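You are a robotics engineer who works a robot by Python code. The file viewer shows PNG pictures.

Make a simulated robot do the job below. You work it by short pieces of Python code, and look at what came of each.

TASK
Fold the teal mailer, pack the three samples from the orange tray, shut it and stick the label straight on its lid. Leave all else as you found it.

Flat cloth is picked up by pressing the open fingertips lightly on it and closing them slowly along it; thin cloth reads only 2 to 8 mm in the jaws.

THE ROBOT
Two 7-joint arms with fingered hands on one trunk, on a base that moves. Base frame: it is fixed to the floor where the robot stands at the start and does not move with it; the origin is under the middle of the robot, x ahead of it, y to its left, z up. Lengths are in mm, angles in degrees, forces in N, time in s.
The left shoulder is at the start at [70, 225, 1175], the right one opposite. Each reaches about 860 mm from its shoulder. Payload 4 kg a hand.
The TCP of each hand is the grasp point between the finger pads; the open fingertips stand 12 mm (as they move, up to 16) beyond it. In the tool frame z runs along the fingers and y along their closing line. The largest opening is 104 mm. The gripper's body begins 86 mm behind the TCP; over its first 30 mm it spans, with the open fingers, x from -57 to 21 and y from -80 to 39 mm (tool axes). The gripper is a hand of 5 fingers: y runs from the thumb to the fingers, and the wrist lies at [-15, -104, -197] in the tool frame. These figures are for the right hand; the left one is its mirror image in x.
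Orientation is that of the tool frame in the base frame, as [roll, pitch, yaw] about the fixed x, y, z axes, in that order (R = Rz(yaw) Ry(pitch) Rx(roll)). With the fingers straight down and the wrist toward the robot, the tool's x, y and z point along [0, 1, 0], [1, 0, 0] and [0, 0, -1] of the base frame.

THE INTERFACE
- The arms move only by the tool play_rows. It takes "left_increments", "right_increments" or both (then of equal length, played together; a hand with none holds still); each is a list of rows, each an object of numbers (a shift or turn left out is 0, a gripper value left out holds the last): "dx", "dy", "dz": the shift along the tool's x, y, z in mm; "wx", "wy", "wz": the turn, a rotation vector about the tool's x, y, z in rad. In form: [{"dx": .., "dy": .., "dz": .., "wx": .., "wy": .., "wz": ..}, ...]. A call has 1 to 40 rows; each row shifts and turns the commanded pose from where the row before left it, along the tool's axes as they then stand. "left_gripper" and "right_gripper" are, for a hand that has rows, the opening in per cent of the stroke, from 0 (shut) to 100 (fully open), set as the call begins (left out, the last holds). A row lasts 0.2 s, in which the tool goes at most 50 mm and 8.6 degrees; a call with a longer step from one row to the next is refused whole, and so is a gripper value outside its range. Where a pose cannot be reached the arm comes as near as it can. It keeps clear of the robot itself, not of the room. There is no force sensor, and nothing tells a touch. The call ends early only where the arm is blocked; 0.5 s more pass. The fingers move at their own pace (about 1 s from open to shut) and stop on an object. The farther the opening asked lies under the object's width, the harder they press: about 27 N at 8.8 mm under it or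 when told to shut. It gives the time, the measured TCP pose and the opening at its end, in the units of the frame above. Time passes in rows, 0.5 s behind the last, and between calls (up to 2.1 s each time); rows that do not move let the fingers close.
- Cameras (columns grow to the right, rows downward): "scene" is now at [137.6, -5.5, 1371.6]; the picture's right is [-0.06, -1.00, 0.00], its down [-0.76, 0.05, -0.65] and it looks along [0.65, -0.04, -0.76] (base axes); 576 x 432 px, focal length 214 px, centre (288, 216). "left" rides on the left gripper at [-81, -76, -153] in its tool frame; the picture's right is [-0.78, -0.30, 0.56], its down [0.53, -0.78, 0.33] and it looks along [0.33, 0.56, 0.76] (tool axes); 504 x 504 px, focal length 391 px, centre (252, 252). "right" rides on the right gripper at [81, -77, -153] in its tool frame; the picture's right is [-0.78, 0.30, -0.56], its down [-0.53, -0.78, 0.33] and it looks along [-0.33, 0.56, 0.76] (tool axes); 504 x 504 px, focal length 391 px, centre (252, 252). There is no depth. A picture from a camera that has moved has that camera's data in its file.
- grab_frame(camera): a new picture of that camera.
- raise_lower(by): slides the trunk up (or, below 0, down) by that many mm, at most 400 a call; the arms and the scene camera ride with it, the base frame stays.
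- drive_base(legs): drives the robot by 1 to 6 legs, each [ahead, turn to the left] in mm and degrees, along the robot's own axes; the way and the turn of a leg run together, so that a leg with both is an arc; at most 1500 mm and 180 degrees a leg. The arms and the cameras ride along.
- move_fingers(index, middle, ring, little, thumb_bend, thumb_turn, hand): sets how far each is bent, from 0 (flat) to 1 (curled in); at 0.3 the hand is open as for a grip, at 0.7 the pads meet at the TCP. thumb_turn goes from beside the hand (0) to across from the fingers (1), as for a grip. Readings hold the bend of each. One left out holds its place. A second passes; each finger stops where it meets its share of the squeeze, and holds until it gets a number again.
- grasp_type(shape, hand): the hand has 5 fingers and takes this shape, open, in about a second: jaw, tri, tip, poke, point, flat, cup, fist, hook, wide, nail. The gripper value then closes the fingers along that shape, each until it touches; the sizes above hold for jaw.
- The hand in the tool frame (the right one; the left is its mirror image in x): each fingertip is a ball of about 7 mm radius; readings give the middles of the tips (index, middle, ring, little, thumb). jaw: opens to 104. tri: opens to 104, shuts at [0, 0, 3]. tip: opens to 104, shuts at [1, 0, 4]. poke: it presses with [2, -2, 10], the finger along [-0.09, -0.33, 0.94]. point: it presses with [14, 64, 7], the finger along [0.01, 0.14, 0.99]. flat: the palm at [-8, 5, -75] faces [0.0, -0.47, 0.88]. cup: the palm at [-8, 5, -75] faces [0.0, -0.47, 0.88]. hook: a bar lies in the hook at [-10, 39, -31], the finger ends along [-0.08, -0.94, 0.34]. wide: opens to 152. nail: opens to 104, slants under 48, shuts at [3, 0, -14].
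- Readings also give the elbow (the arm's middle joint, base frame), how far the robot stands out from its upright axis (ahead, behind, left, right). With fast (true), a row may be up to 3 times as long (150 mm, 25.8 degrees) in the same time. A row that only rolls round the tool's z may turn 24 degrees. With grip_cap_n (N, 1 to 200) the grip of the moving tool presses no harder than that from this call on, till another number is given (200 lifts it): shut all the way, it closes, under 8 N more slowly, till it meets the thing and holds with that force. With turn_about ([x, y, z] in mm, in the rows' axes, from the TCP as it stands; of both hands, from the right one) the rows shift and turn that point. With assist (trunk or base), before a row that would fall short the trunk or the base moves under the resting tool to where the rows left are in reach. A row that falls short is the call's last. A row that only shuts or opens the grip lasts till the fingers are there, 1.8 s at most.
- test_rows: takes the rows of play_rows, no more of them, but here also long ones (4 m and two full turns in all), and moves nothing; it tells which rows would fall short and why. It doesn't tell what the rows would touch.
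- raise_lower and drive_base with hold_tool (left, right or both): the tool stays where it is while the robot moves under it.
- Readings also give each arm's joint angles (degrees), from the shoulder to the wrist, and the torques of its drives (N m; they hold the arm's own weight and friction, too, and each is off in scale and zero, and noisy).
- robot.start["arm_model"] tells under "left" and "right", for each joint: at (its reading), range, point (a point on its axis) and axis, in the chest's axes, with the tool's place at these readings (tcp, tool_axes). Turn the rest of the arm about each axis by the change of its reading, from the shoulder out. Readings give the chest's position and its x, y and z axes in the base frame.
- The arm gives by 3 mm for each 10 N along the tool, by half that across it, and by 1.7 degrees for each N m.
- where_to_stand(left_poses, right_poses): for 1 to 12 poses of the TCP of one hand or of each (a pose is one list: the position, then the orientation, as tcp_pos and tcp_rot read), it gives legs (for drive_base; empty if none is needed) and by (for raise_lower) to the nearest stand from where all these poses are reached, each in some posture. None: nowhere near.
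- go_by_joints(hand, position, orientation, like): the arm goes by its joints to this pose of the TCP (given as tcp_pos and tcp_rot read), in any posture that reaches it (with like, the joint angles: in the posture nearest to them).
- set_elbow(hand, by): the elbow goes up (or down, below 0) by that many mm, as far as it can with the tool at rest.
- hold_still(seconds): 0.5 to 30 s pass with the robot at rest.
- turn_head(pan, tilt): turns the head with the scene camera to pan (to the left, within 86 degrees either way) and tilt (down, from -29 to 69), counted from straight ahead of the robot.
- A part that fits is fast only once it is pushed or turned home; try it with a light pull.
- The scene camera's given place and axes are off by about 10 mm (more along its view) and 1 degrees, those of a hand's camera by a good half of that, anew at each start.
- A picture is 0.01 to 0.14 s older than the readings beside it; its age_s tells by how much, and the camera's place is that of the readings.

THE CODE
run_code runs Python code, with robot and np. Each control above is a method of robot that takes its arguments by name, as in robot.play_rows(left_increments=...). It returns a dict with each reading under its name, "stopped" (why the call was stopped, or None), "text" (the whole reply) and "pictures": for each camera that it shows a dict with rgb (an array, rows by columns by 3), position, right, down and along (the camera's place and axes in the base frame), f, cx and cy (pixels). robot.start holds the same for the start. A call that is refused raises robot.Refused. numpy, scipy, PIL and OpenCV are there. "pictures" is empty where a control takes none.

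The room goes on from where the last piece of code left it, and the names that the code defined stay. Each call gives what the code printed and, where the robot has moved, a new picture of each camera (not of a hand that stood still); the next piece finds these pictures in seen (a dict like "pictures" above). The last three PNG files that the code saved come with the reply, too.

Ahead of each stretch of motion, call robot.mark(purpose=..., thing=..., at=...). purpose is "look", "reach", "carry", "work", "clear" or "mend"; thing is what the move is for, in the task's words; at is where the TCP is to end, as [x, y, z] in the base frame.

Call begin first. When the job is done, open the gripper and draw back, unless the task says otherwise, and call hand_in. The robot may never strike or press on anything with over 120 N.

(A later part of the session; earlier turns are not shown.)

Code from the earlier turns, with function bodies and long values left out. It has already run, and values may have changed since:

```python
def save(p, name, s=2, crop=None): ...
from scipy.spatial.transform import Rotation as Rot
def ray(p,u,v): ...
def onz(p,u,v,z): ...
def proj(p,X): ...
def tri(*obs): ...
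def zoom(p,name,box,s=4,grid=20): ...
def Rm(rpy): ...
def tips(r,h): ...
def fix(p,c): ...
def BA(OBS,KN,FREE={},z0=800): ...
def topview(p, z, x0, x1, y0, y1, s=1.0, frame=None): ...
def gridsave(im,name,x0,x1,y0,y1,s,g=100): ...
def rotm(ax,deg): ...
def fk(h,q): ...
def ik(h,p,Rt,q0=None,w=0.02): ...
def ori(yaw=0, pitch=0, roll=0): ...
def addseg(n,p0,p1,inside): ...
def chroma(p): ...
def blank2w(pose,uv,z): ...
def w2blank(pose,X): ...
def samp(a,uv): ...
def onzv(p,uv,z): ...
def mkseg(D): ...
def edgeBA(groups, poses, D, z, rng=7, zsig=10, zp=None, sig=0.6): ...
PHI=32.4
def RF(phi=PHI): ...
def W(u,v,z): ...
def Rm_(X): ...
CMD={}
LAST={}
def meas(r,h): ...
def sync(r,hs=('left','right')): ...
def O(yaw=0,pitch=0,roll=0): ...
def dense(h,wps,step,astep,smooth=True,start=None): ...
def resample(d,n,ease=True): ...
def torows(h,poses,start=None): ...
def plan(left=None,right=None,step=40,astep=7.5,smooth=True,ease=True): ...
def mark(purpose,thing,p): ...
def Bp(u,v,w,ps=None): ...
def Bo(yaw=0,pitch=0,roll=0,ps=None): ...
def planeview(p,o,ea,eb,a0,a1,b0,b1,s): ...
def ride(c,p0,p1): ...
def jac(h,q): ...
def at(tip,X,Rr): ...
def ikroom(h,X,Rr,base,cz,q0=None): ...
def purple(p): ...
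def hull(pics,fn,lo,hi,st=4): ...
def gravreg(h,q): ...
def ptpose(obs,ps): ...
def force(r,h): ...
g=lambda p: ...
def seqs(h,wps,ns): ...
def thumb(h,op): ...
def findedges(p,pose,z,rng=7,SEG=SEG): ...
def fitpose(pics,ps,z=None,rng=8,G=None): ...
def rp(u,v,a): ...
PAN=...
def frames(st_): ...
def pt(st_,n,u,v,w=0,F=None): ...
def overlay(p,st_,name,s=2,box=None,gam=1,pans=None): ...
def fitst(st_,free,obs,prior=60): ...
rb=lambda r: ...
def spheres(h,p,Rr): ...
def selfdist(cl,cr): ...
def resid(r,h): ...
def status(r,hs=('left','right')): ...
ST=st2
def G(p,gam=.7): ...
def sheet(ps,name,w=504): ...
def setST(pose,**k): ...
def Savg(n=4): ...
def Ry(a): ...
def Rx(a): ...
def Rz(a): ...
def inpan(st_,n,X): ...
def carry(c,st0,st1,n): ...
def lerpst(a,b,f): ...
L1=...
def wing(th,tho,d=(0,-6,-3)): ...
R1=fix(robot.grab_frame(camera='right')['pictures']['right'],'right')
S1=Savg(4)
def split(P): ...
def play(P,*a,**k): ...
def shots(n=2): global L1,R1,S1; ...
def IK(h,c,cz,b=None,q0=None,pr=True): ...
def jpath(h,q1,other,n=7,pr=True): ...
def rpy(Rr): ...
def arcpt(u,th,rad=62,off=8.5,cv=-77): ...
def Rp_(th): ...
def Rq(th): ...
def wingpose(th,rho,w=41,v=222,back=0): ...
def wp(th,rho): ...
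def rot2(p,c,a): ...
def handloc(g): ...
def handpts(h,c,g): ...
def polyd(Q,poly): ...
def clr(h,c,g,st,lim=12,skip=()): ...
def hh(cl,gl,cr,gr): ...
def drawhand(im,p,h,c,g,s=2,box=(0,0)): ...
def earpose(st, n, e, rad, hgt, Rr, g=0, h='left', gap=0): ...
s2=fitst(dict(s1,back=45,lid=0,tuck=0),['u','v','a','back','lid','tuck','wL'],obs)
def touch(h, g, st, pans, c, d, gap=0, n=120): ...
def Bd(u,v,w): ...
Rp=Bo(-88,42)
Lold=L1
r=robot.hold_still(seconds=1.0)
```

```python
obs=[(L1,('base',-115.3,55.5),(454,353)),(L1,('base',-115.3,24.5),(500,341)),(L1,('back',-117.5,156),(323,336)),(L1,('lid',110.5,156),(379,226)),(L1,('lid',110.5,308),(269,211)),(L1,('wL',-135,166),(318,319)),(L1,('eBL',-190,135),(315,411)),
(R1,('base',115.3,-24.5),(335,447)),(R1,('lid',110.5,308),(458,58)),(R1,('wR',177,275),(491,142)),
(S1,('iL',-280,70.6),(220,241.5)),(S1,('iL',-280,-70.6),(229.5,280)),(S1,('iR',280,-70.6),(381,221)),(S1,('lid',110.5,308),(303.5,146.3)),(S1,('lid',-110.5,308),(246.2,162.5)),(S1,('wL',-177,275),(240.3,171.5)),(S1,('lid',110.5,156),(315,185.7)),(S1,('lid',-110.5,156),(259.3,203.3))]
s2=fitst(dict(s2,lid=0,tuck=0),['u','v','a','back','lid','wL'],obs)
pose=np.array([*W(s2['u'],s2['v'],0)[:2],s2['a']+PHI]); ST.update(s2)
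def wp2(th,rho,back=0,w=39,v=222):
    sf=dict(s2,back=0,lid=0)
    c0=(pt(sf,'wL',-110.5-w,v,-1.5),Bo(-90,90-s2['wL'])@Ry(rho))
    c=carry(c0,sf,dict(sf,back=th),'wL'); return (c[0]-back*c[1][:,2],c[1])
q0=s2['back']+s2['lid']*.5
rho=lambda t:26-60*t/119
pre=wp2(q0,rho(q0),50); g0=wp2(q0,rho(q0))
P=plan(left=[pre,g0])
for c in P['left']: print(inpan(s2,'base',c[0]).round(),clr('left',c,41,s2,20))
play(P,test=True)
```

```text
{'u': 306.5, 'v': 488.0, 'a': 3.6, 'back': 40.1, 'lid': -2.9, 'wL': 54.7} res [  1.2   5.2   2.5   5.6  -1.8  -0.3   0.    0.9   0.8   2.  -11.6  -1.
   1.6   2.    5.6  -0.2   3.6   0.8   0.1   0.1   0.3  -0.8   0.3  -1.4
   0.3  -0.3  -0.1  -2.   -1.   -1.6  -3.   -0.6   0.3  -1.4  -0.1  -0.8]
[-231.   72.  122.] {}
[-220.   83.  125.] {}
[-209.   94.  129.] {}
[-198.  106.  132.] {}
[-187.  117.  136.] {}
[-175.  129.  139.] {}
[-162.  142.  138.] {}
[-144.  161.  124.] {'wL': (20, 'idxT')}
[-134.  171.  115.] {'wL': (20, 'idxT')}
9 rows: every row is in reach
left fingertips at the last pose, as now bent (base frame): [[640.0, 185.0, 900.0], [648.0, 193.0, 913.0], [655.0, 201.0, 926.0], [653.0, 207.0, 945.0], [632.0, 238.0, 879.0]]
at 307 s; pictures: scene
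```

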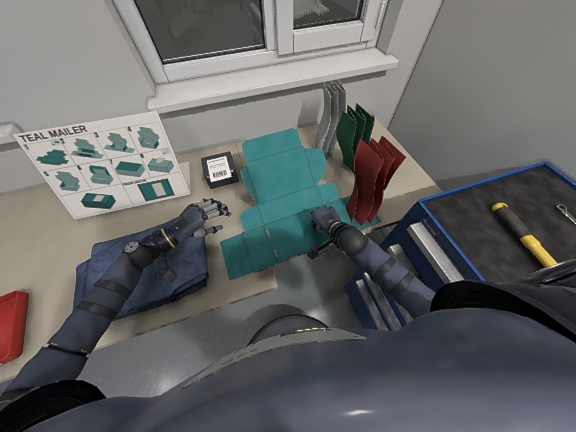

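```python
mark('mend','back wall of the teal mailer, which sank back',g0[0])
cr2=(CMD['right'][0]+[0,0,-5],CMD['right'][1])
P=plan(left=[pre,g0],right=[cr2]); r=play(P)
r=play({'left':[CMD['left']]},lg=0,grip_cap_n=10)
assert r['left_opening']<9
ths=np.linspace(q0,121,12)[1:]
wps=[wp2(t,rho(t)) for t in ths]
mark('work','back wall of the teal mailer',wps[-1][0])
r=play({'left':seqs('left',[wps],[11])})
for i in range(2):
    r=robot.hold_still(seconds=2.0); LAST['r']=r; status(r)
shots()
s3=dict(s2,back=116,lid=5)
overlay(S1,s3,'a.png',s=5,box=(200,120,400,290));overlay(L1,s3,'b.png',s=2,gam=.7)
```

```text
t 309.4 stopped None chest z 1277.6 tilt [-0.0029 -0.0004]
  left room [160.1 650.1 893.7] err [-1.7 -0.  -2. ] aerr [-0.  -0.3  0.2] F [-1.5 -1.4  0.9] open 41.1 elbow [-179  301 1006] q [26, 22, -36, 74, 112, -41, -129]
  right room [352.7 486.5 791.8] err [-2.5  1.1 12.3] aerr [1.3 0.5 0.2] F [-1.7  3.8 18.5] open 0.0 elbow [489  41 974] q [-11, 24, -22, 109, -7, -39, 27]
t 311.5 stopped None chest z 1277.5 tilt [-0.0028 -0.0004]
  left room [159.9 650.  893.6] err [-1.9 -0.1 -2.1] aerr [ 0.1 -0.1  0.3] F [-1.  -0.8 -0. ] open 0.2 elbow [-178  299 1007] q [26, 22, -36, 75, 111, -41, -129]
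t 314.1 stopped None chest z 1277.5 tilt [-0.0032 -0.001 ]
  left room [173.9 454.5 890.6] err [-0.1 -0.9  1.3] aerr [ 0.8 -0.  -0.2] F [ 1.  -0.9  4.7] open 0.2 elbow [-244  144  988] q [-5, 32, -44, 115, 42, -17, -124]
t 316.1 stopped None chest z 1277.5 tilt [-0.0032 -0.001 ]
  left room [174.  454.3 890.5] err [-0.  -1.1  1.2] aerr [ 0.8 -0.  -0.2] F [ 0.1 -1.9  5.3] open 0.2 elbow [-244  144  988] q [-5, 31, -44, 115, 42, -17, -124]
  right room [352.8 486.5 791.8] err [-2.4  1.1 12.3] aerr [1.  0.6 0.2] F [-2.9  6.2 16.9] open 0.0 elbow [489  44 977] q [-11, 24, -22, 109, -7, -39, 27]
t 318.1 stopped None chest z 1277.5 tilt [-0.0032 -0.001 ]
  left room [174.  454.3 890.5] err [-0.  -1.1  1.2] aerr [ 0.8 -0.  -0.2] F [-0.4 -1.5  5. ] open 0.2 elbow [-242  142  988] q [-5, 31, -44, 115, 42, -17, -124]
  right room [352.8 486.5 791.8] err [-2.4  1.1 12.3] aerr [1.  0.6 0.2] F [-2.9  6.3 16.9] open 0.0 elbow [489  44 977] q [-11, 24, -22, 109, -7, -39, 27]
at 318 s; pictures: scene, left, a.png, b.png
```

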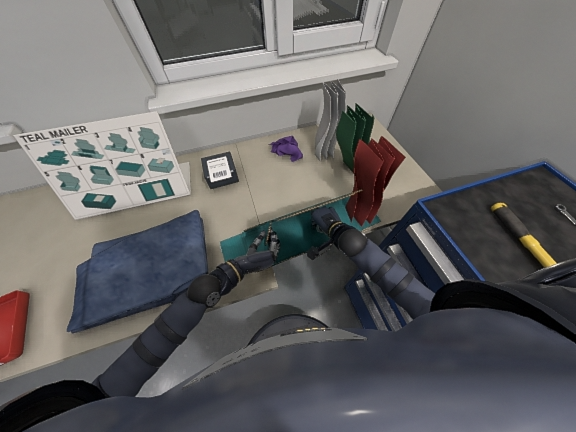

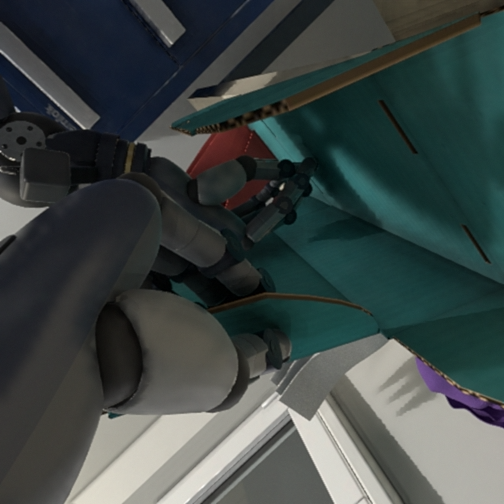

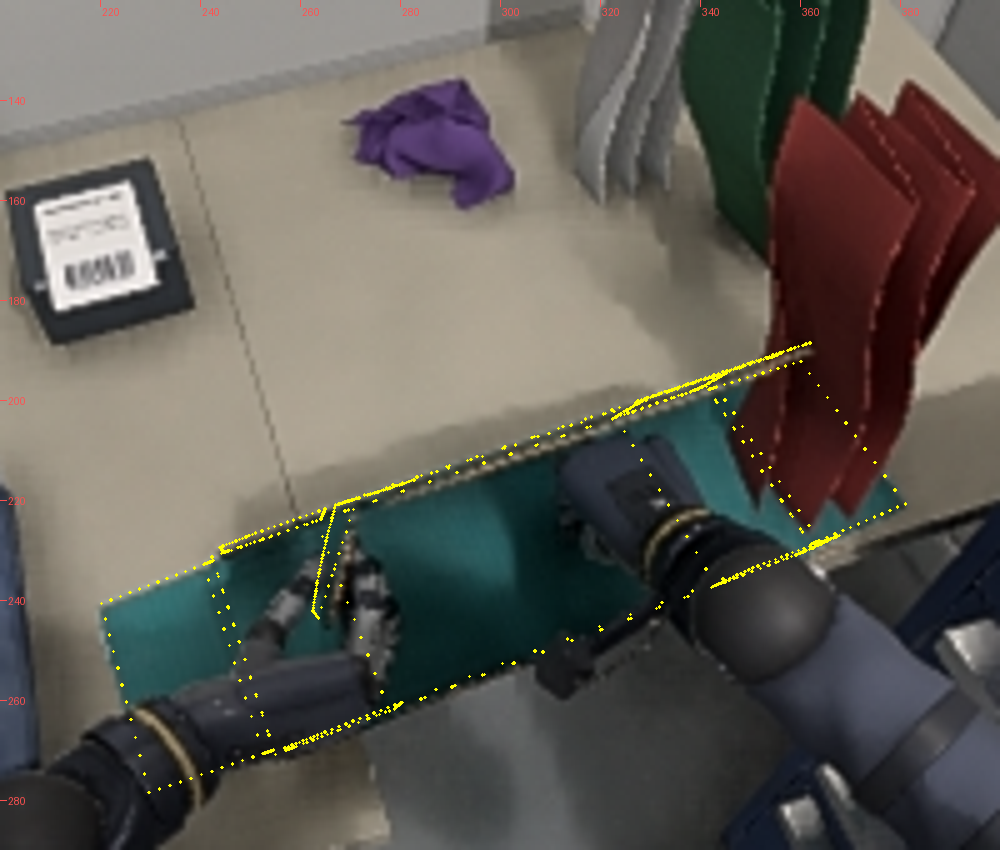

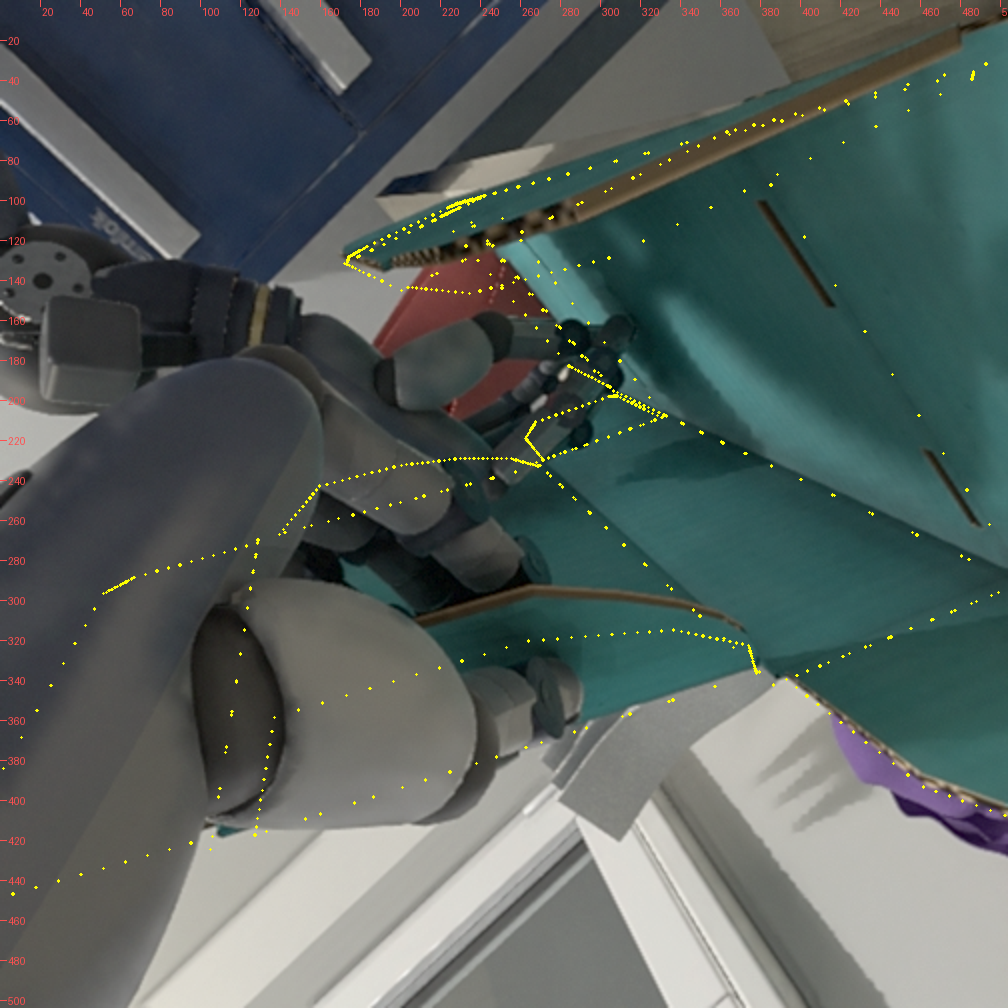

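```python
ths=np.linspace(121,78,7)[1:]
wps=[wp2(t,-35+25*(121-t)/43) for t in ths]
mark('work','back wall of the teal mailer',wps[-1][0])
r=play({'left':seqs('left',[wps],[8])})
shots(); Lh=L1; Sh=S1
mark('clear','lid wing',wps[-1][0])
r=play({'left':[CMD['left']]},lg=40,grip_cap_n=200)
shots()
overlay(S1,dict(s2,back=72,lid=0),'a.png',s=5,box=(200,120,400,290));overlay(L1,dict(s2,back=72,lid=0),'b.png',s=2,gam=.7);overlay(Lh,dict(s2,back=78,lid=0),'c.png',s=2,gam=.7)
```

```text
t 320.2 stopped None chest z 1276.2 tilt [-0.0029 -0.0006]
  left room [164.6 553.2 927.2] err [-3.  -3.1 -2.1] aerr [ 0.3  0.3 -0.2] F [-4.8 -3.   3.3] open 0.2 elbow [-257  259 1024] q [19, 37, -49, 103, 102, -22, -139]
t 321.6 stopped None chest z 1276.2 tilt [-0.0029 -0.0004]
  left room [163.3 554.9 928.4] err [-4.3 -1.4 -0.9] aerr [ 0.3 -0.   0.1] F [-4.3 -2.9  1.9] open 41.3 elbow [-255  254 1022] q [19, 37, -48, 103, 103, -22, -140]
at 322 s; pictures: scene, left, a.png, b.png, c.png
```

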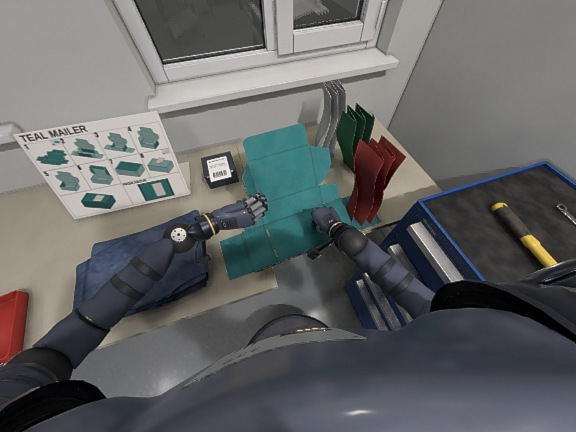

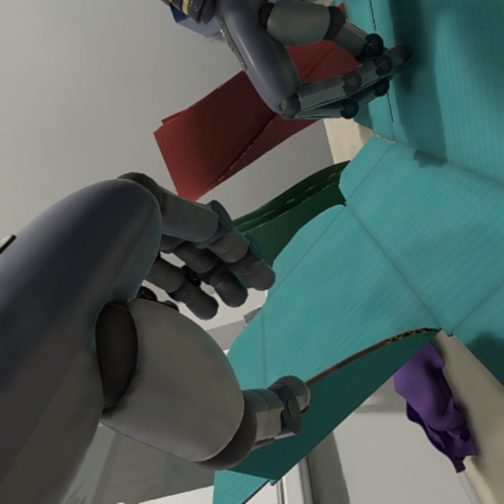

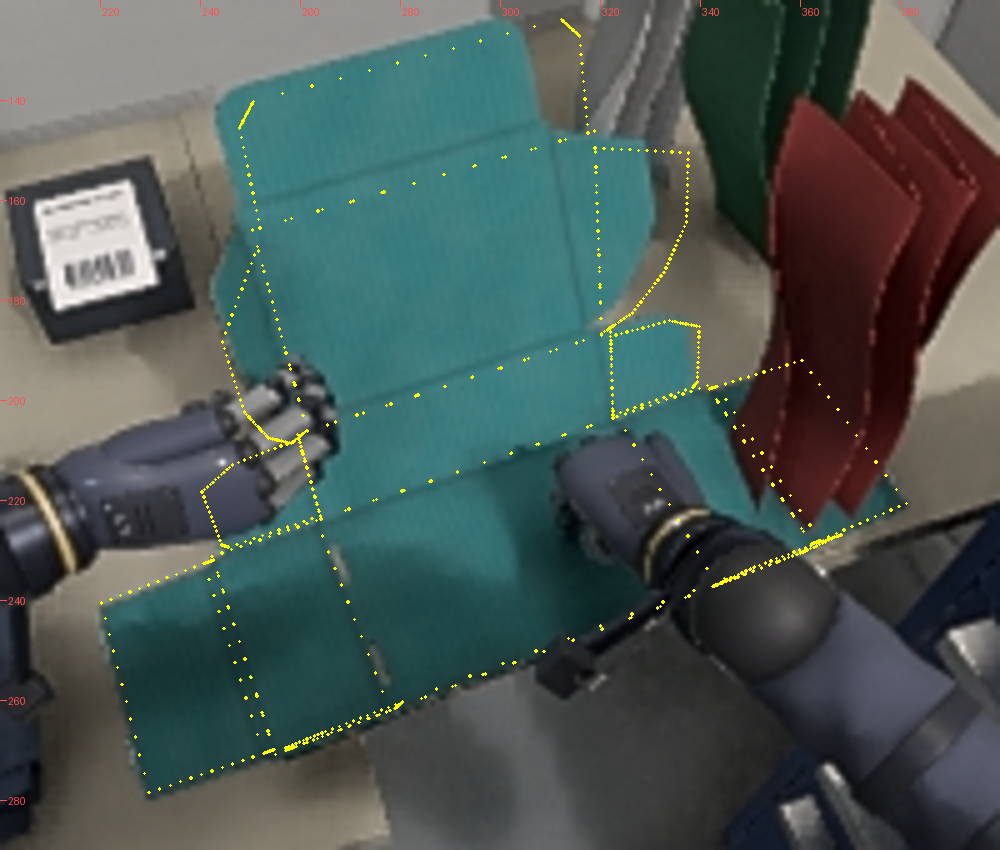

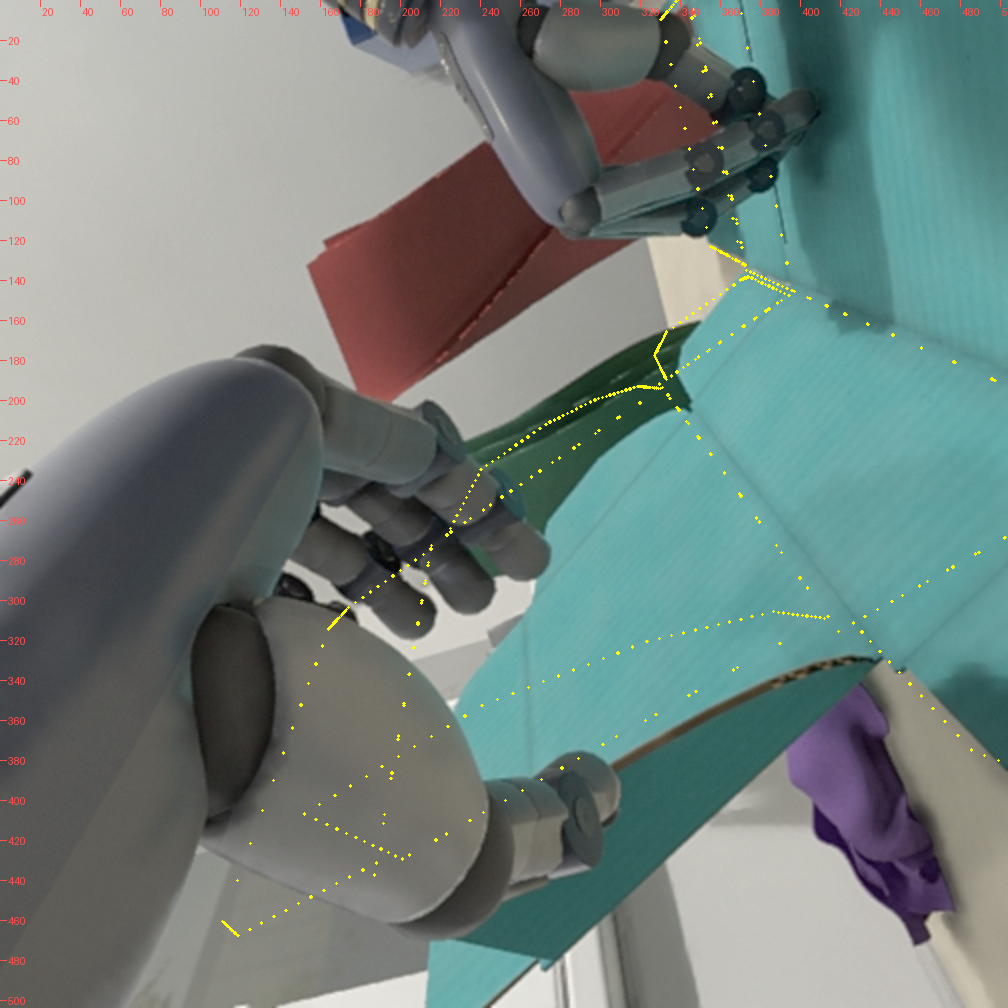

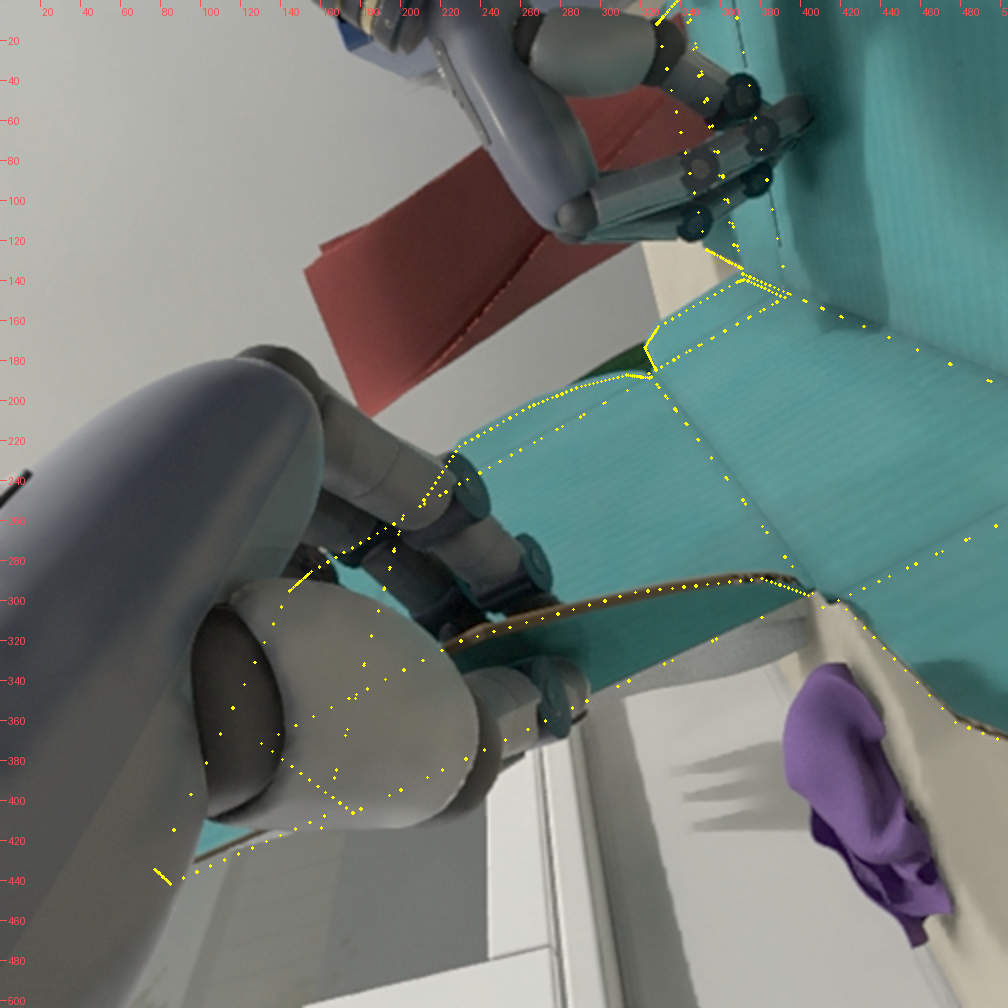

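```python
obs=[(S1,('lid',110.5,308),(310.5,146)),(S1,('lid',-110.5,308),(248,162)),(L1,('lid',110.5,156),(345,205)),(L1,('back',-117.5,156),(448,336))]
sa=fitst(dict(s2,back=52,lid=0),['back','lid'],obs)
r=robot.hold_still(seconds=1.0); LAST['r']=r
shots()
overlay(S1,sa,'a.png',s=5,box=(200,120,400,290));overlay(L1,sa,'b.png',s=2,gam=.7)
```

```text
{'back': 55.9, 'lid': 6.6} res [ 2.  -3.2 -0.3 -0.8 -0.2  3.4 -3.7  5.6]
at 323 s; pictures: scene, a.png, b.png
```

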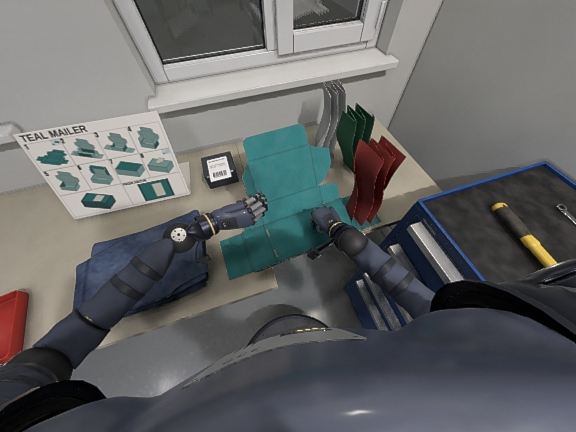

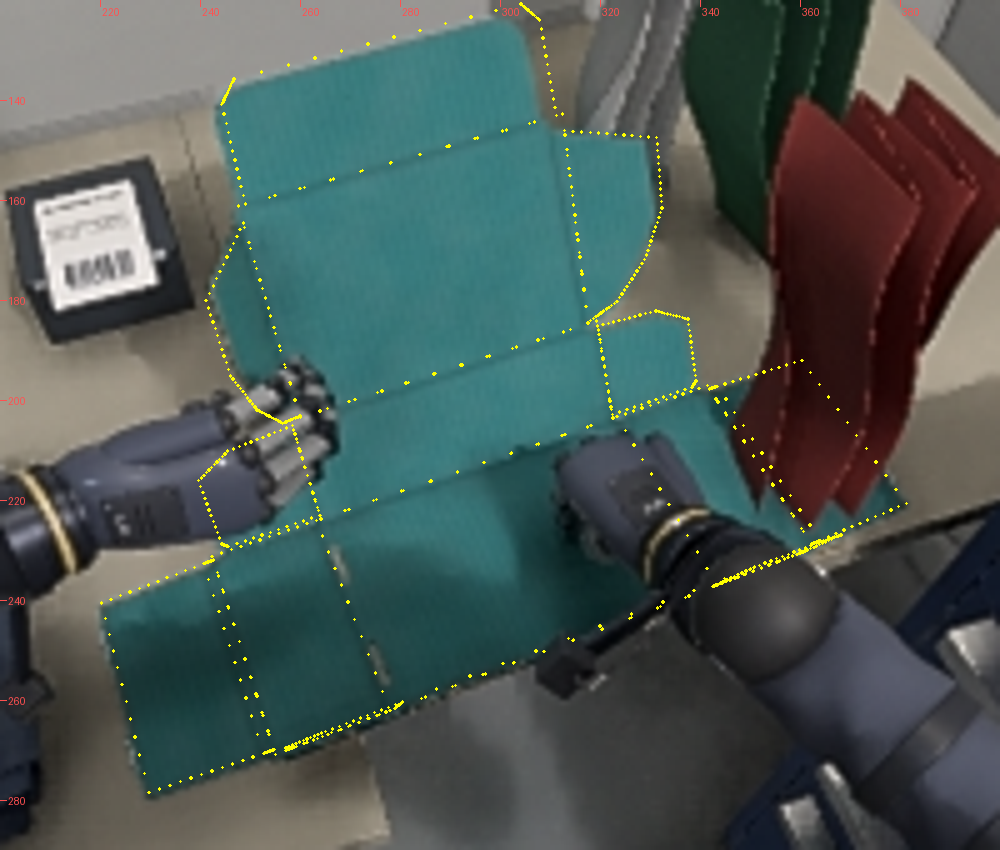

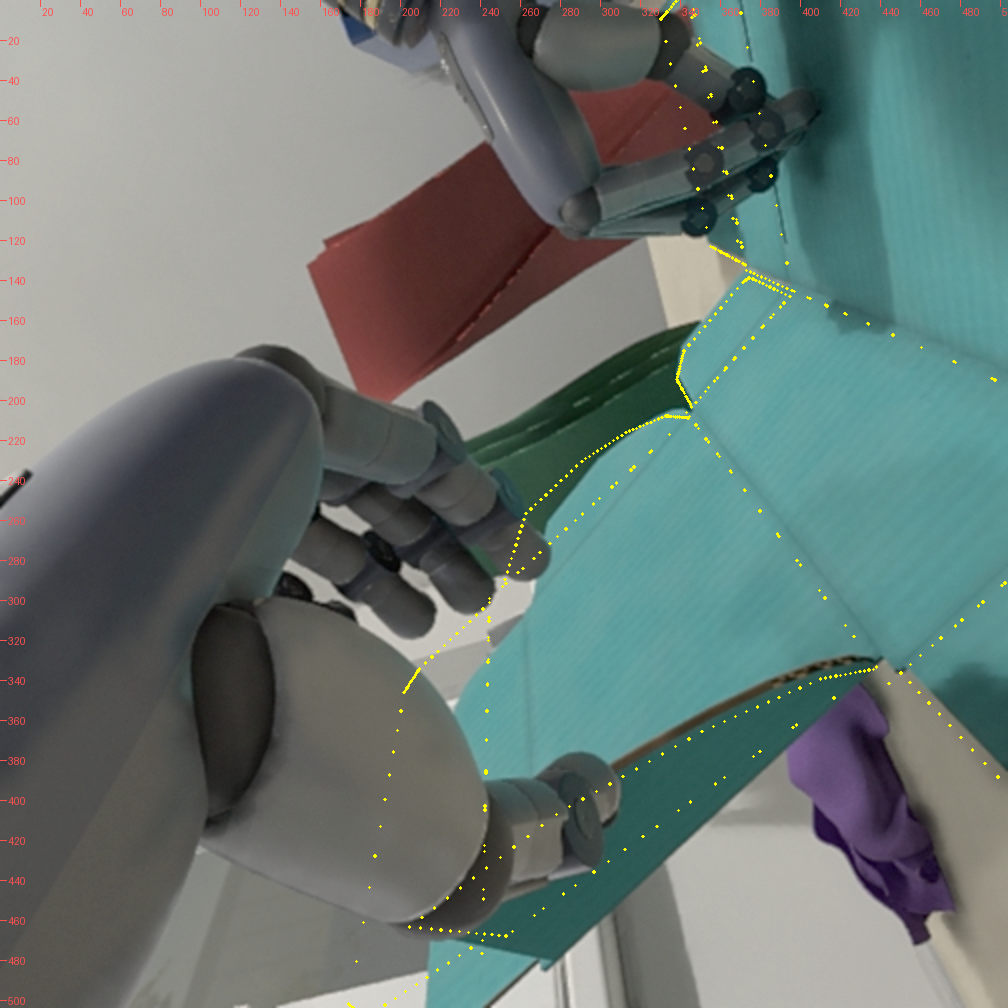

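```python
s2.update(back=55,lid=1,wL=57); ST.update(s2)
def earpath(st,n,es,qs,rads,hgts,oris,h='left',g=0):
    out=[]
    for e,q,rad,hg,Rr in zip(es,qs,rads,hgts,oris):
        s=dict(st);s['back' if n[1]=='B' else 'front']=q
        c,s=earpose(s,n,e,rad,hg,Rr,g,h); out.append((c,s))
    return out
es=[0,25,50,75,100,125]
B=earpath(s2,'eBL',es,[55,62,68,68,62,58],[50,50,50,50,54,58],[38,32,30,28,26,22],[Bo(y,p) for y,p in zip([-85,-80,-75,-75,-78,-80],[52,50,48,48,50,52])])
for e,(c,s) in zip(es,B):
    print(e,inpan(s,'base',c[0]).round(),clr('left',c,0,s),'|q55',clr('left',c,0,dict(s,back=55),5),'|q78',clr('left',c,0,dict(s,back=78),5),hh(c,0,CMD['right'],0)[0],'wrist',Rm_(c[0]+c[1]@[15,-104,-197]).round())
sF=dict(s2,eBL=65)
Fp=earpath(sF,'eFL',es,[72,74,76,76,74,72],[48,48,48,48,46,44],[42,40,38,36,34,32],[Bo(y,p) for y,p in zip([-35,-45,-55,-65,-75,-85],[44,44,44,46,48,50])])
for e,(c,s) in zip(es,Fp):
    print(e,inpan(s,'base',c[0]).round(),clr('left',c,0,s),hh(c,0,CMD['right'],0),'wrist',Rm_(c[0]+c[1]@[15,-104,-197]).round())
    IK('left',c,1277,q0=[0,30,-30,100,100,-30,-100])
```

```text
0 [-168.  136.    5.] {'eBL': (0, 'idx1'), 'table': (-8, 'thT')} |q55 {'eBL': (0, 'idx1'), 'table': (-8, 'thT')} |q78 {'table': (-8, 'thT')} 205 wrist [-88. 595. 826.]
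25 [-179.  104.   22.] {'eBL': (0, 'idx1'), 'table': (8, 'thT')} |q55 {'eBL': (-6, 'idx1')} |q78 {} 202 wrist [-94. 544. 850.]
50 [-173.   71.   35.] {'eBL': (0, 'idx1')} |q55 {'eBL': (-9, 'idx1')} |q78 {} 187 wrist [-80. 493. 870.]
75 [-156.   49.   41.] {'eBL': (0, 'idx2')} |q55 {'eBL': (-3, 'idx2')} |q78 {'eBL': (2, 'idx2')} 165 wrist [-62. 473. 877.]
100 [-128.   39.   50.] {'eBL': (0, 'idx2'), 'wL': (10, 'lit1')} |q55 {'eBL': (1, 'idx2')} |q78 {'eBL': (-3, 'idx2'), 'wL': (-6, 'ring1')} 136 wrist [-38. 475. 878.]
125 [-102.   38.   50.] {'eBL': (0, 'ringT')} |q55 {'eBL': (1, 'ringT')} |q78 {'eBL': (-9, 'ring2'), 'wL': (-9, 'lit0')} 111 wrist [-14. 482. 871.]
0 [-166. -131.   27.] {'eFL': (0, 'ring1')} (93, 'idx1', 'cam') wrist [ 26. 175. 877.]
left [-24, 28, -51, 107, 73, 32, -68] e 0.0 elbow [-228   42  998] wrist [ 26 174 877]
25 [-176. -100.   35.] {'eFL': (0, 'ring2')} (103, 'idx1', 'cam') wrist [-14. 228. 885.]
left [-16, 36, -52, 108, 74, 23, -60] e 0.0 elbow [-266   93 1009] wrist [-15 228 885]
50 [-170.  -68.   41.] {'eFL': (0, 'mid2')} (105, 'idx1', 'cam') wrist [-34. 289. 892.]
left [-25, 17, -20, 106, 106, -21, -103] e 0.0 elbow [-181   30  982] wrist [-34 288 892]
75 [-155.  -47.   45.] {'eFL': (0, 'idx2')} (101, 'idx1', 'cam') wrist [-40. 342. 888.]
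left [-16, 19, -22, 100, 108, -31, -101] e 0.0 elbow [-187   80  970] wrist [-41 342 887]
100 [-132.  -39.   46.] {'eFL': (0, 'idx2')} (89, 'idx1', 'cam') wrist [-33. 386. 882.]
left [-8, 19, -24, 93, 110, -41, -102] e 0.0 elbow [-179  124  962] wrist [-33 386 882]
125 [-108.  -42.   45.] {'eFL': (0, 'idxT')} (71, 'idx1', 'cam') wrist [-16. 421. 873.]
left [0, 17, -27, 85, 111, -51, -104] e 0.0 elbow [-163  161  958] wrist [-17 421 873]
at 323 s; pictures: none, as the robot has not moved
```

```python
B=earpath(s2,'eBL',es,[55,62,68,68,62,58],[48,50,50,50,54,58],[62,44,34,28,26,22],[Bo(y,p) for y,p in zip([-80,-78,-75,-75,-78,-80],[42,45,47,48,49,50])])
Bw=[c for c,s in B]
c0=Bw[0]
a1=(Bp(-200,85,112),Bo(-72,45)); a2=(Bp(-212,140,55),Bo(-78,42)); a3=(Bp(-185,165,32),c0[1])
print(inpan(s2,'base',c0[0]).round(),inpan(s2,'base',CMD['left'][0]).round())
def chk(h,rows,g,st,lim=12,other=None,go=0,sub=2,skip=()):
    prev=CMD[h]
    for i,c in enumerate(rows):
        o={}
        for f in np.arange(1,sub+1)/sub:
            cc=(prev[0]*(1-f)+c[0]*f,c[1] if f>.5 else prev[1]); gg=g(i) if callable(g) else g
            for k,v in clr(h,cc,gg,st,lim,skip).items():
                if k not in o or v<o[k]: o[k]=v
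        prev=c; x=''
        if other is not None:
            oc=other[i] if isinstance(other,list) else other
            x=hh(c,gg,oc,go) if h=='left' else hh(oc,go,c,gg)
        s=1 if h=='left' else -1
        print(i,inpan(st,'base',c[0]).round().astype(int),o,x,'wrist',Rm_(c[0]+c[1]@[15*s,-104,-197]).round().astype(int))
P1=plan(left=[a1,a2,a3,c0])
chk('left',P1['left'],lambda i:max(0,40-15*i),s2)
play({'left':P1['left']+Bw[1:]},test=True)
```

```text
[-166.  134.   36.] [-134.   77.  148.]
0 [-137   77  147] {}  wrist [-26 462 996]
1 [-144   78  143] {}  wrist [-33 466 994]
2 [-151   79  139] {}  wrist [-41 469 992]
3 [-157   80  136] {}  wrist [-49 473 989]
4 [-164   81  132] {}  wrist [-57 477 985]
5 [-171   81  128] {}  wrist [-65 481 981]
6 [-177   82  124] {}  wrist [-74 485 977]
7 [-184   83  121] {}  wrist [-82 488 972]
8 [-191   84  117] {}  wrist [-90 492 967]
9 [-197   86  112] {}  wrist [-99 496 960]
10 [-204  102   94] {}  wrist [-107  520  944]
11 [-208  129   67] {}  wrist [-114  557  922]
12 [-197  152   44] {}  wrist [-106  589  901]
13 [-175  147   35] {}  wrist [-84 589 893]
14 [-166  134   36] {'eBL': (0, 'idx2')}  wrist [-74 576 894]
20 rows: every row is in reach
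left fingertips at the last pose, as now bent (base frame): [[557.0, 90.0, 848.0], [568.0, 103.0, 849.0], [578.0, 115.0, 852.0], [582.0, 132.0, 860.0], [534.0, 120.0, 805.0]]
at 323 s; pictures: scene
```

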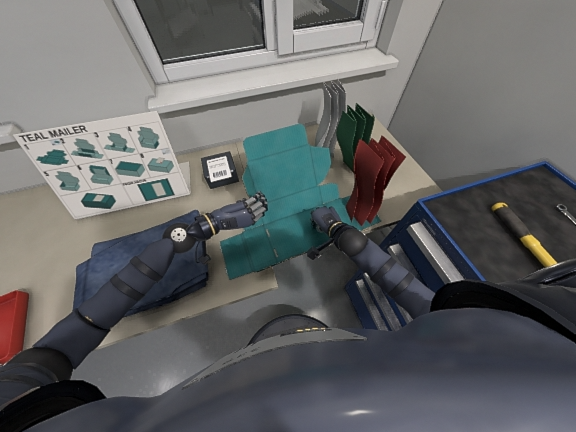

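```python
def sl(Ra,Rb,f): return Rot.from_rotvec(Rot.from_matrix(Rb@Ra.T).as_rotvec()*f).as_matrix()@Ra
Rc=CMD['left'][1]
a1=(Bp(-200,88,112),sl(Rc,c0[1],.42)); a2=(Bp(-214,140,58),sl(Rc,c0[1],.8)); a3=(Bp(-185,163,36),c0[1])
P1=plan(left=[a1,a2,a3,c0])
chk('left',P1['left'],lambda i:max(0,40-15*i),s2)
t=play({'left':P1['left']+Bw[1:]},test=True)
assert 'short' not in t['text']
mark('reach','back-left ear of the teal mailer',c0[0])
r=play(P1,lg=0,quiet=True)
mark('work','back-left ear of the teal mailer',Bw[-1][0])
r=play({'left':seqs('left',[Bw[1:],Bw[-1]],[9,4])})
shots()
sx=dict(s2,eBL=120,back=58)
overlay(S1,sx,'a.png',s=5,box=(200,120,400,290));overlay(L1,sx,'b.png',s=2,gam=.7)
```

```text
0 [-141   78  144] {}  wrist [-30 463 995]
1 [-157   81  136] {}  wrist [-47 470 991]
2 [-173   83  127] {}  wrist [-64 478 985]
3 [-188   86  118] {}  wrist [-81 486 979]
4 [-200   93  108] {}  wrist [-94 498 971]
5 [-205  105   94] {}  wrist [-102  517  958]
6 [-208  119   80] {}  wrist [-108  537  944]
7 [-211  133   66] {}  wrist [-114  557  929]
8 [-206  145   53] {}  wrist [-112  576  915]
9 [-192  156   42] {}  wrist [-101  594  902]
10 [-175  146   37] {}  wrist [-84 588 894]
11 [-166  134   36] {'eBL': (0, 'idx2')}  wrist [-74 576 894]
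17 rows: every row is in reach
left fingertips at the last pose, as now bent (base frame): [[557.0, 90.0, 849.0], [568.0, 102.0, 849.0], [578.0, 115.0, 852.0], [582.0, 132.0, 860.0], [534.0, 120.0, 806.0]]
t 328.0 stopped None chest z 1277.2 tilt [-0.0029 -0.0003]
  left room [200.8 517.4 831. ] err [-1.4 -1.8 -0.5] aerr [ 0.  -0.2 -0. ] F [-2.3 -0.5  1.3] open 0.0 elbow [-190  251  986] q [16, 23, -45, 75, 136, -40, -114]
at 328 s; pictures: scene, left, a.png, b.png
```

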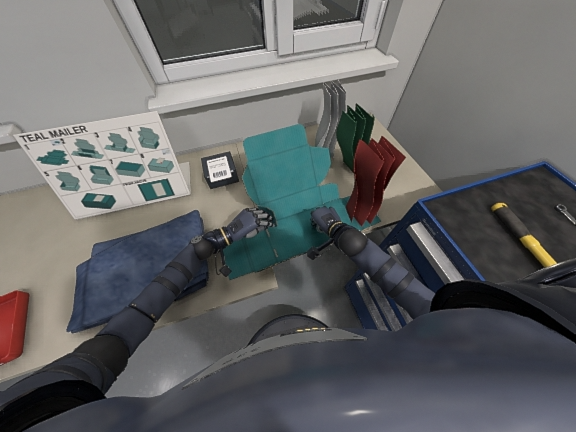

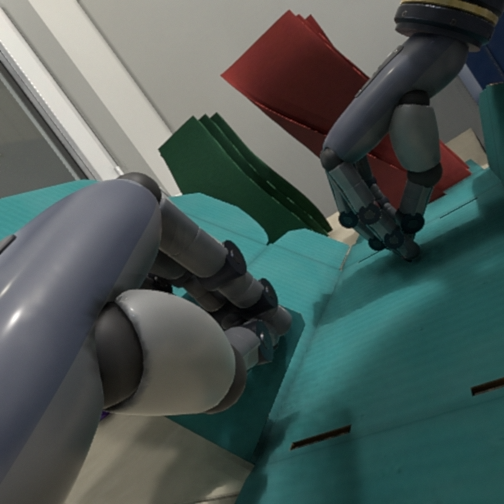

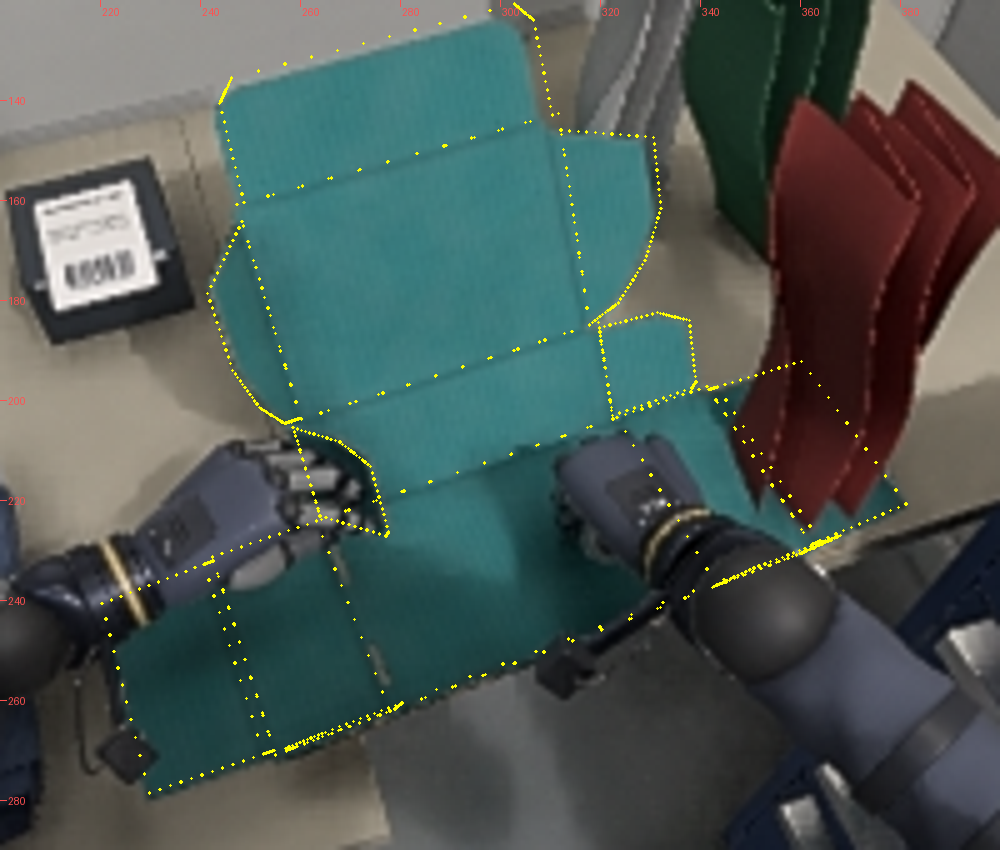

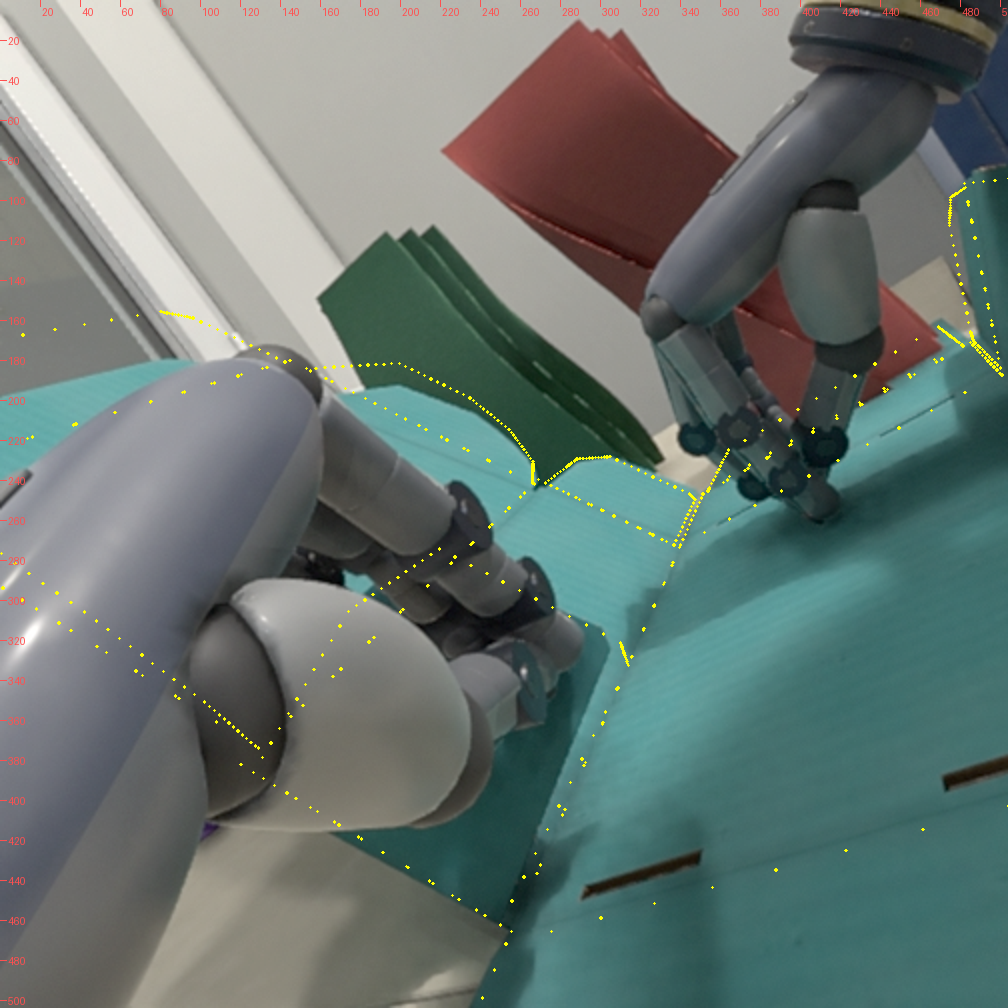

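```python
sF=dict(s2,eBL=65,back=54)
Fp=earpath(sF,'eFL',es,[72,74,76,76,74,72],[48,48,48,48,46,44],[52,46,40,36,34,32],[Bo(y,p) for y,p in zip([-50,-55,-60,-68,-76,-85],[42,43,44,46,48,50])])
Fw=[c for c,s in Fp]
Rc=CMD['left'][1]; f0=Fw[0]
b1=(Bp(-160,18,52),sl(Rc,f0[1],.2)); b2=(Bp(-215,-70,52),sl(Rc,f0[1],.6)); b3=(Bp(-205,-140,44),sl(Rc,f0[1],.9)); b4=(Bp(-178,-152,38),f0[1])
P2=plan(left=[b1,b2,b3,b4,f0])
chk('left',P2['left'],0,sF,other=CMD['right'])
t=play({'left':P2['left']+Fw[1:]},test=True)
```

```text
0 [-117   33   51] {'eBL': (-5, 'th1')} (125, 'idx2', 'idx0') wrist [-27 471 880]
1 [-150   18   52] {'eBL': (-9, 'lit2')} (142, 'idx1', 'cam') wrist [-54 442 885]
2 [-174   -5   52] {'eBL': (7, 'ringT')} (141, 'idx1', 'cam') wrist [-72 403 889]
3 [-194  -36   52] {} (139, 'idx1', 'cam') wrist [-83 357 893]
4 [-208  -67   51] {} (139, 'idx1', 'cam') wrist [-88 311 897]
5 [-210 -102   48] {'eFL': (2, 'idx2')} (133, 'idx1', 'cam') wrist [-78 263 898]
6 [-200 -133   44] {'eFL': (6, 'mid2')} (121, 'idx1', 'cam') wrist [-56 219 898]
7 [-178 -142   38] {'eFL': (7, 'ring2')} (101, 'idx1', 'cam') wrist [-24 202 896]
8 [-166 -138   35] {'eFL': (0, 'lit2')} (89, 'idx1', 'cam') wrist [-12 207 893]
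15 rows: every row is in reach
left fingertips at the last pose, as now bent (base frame): [[477.0, 58.0, 825.0], [489.0, 70.0, 825.0], [499.0, 83.0, 827.0], [506.0, 98.0, 837.0], [479.0, 68.0, 824.0]]
at 328 s; pictures: scene
```

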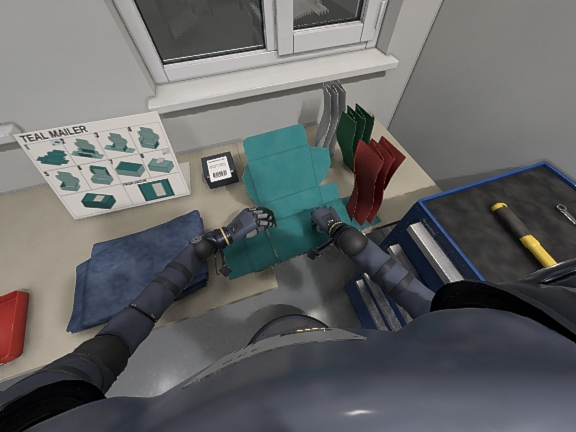

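```python
b1=(Bp(-170,22,52),sl(Rc,f0[1],.2)); b2=(Bp(-226,-72,52),sl(Rc,f0[1],.6)); b3=(Bp(-212,-146,44),sl(Rc,f0[1],.9)); b4=(Bp(-178,-154,38),f0[1])
P2=plan(left=[b1,b2,b3,b4,f0])
t=play({'left':P2['left']+Fw[1:]},test=True)
assert 'short' not in t['text']
mark('reach','front-left ear of the teal mailer',f0[0])
r=play(P2,quiet=True)
mark('work','front-left ear of the teal mailer',Fw[-1][0])
r=play({'left':seqs('left',[Fw[1:],Fw[-1]],[9,3])})
shots()
sx=dict(s2,eBL=65,back=54,eFL=120)
overlay(S1,sx,'a.png',s=5,box=(200,120,400,290));overlay(L1,sx,'b.png',s=2,gam=.7)
```

```text
15 rows: every row is in reach
left fingertips at the last pose, as now bent (base frame): [[477.0, 58.0, 825.0], [489.0, 70.0, 825.0], [499.0, 83.0, 827.0], [506.0, 98.0, 836.0], [479.0, 68.0, 824.0]]
t 333.9 stopped None chest z 1277.0 tilt [-0.0028 -0.0003]
  left room [200.6 439.5 824. ] err [-0.9  0.4 -1.9] aerr [ 0.2 -0.1  0.2] F [-2.8 -0.2  1.5] open 0.0 elbow [-219  218  987] q [10, 28, -49, 84, 138, -38, -118]
at 334 s; pictures: scene, left, a.png, b.png
```

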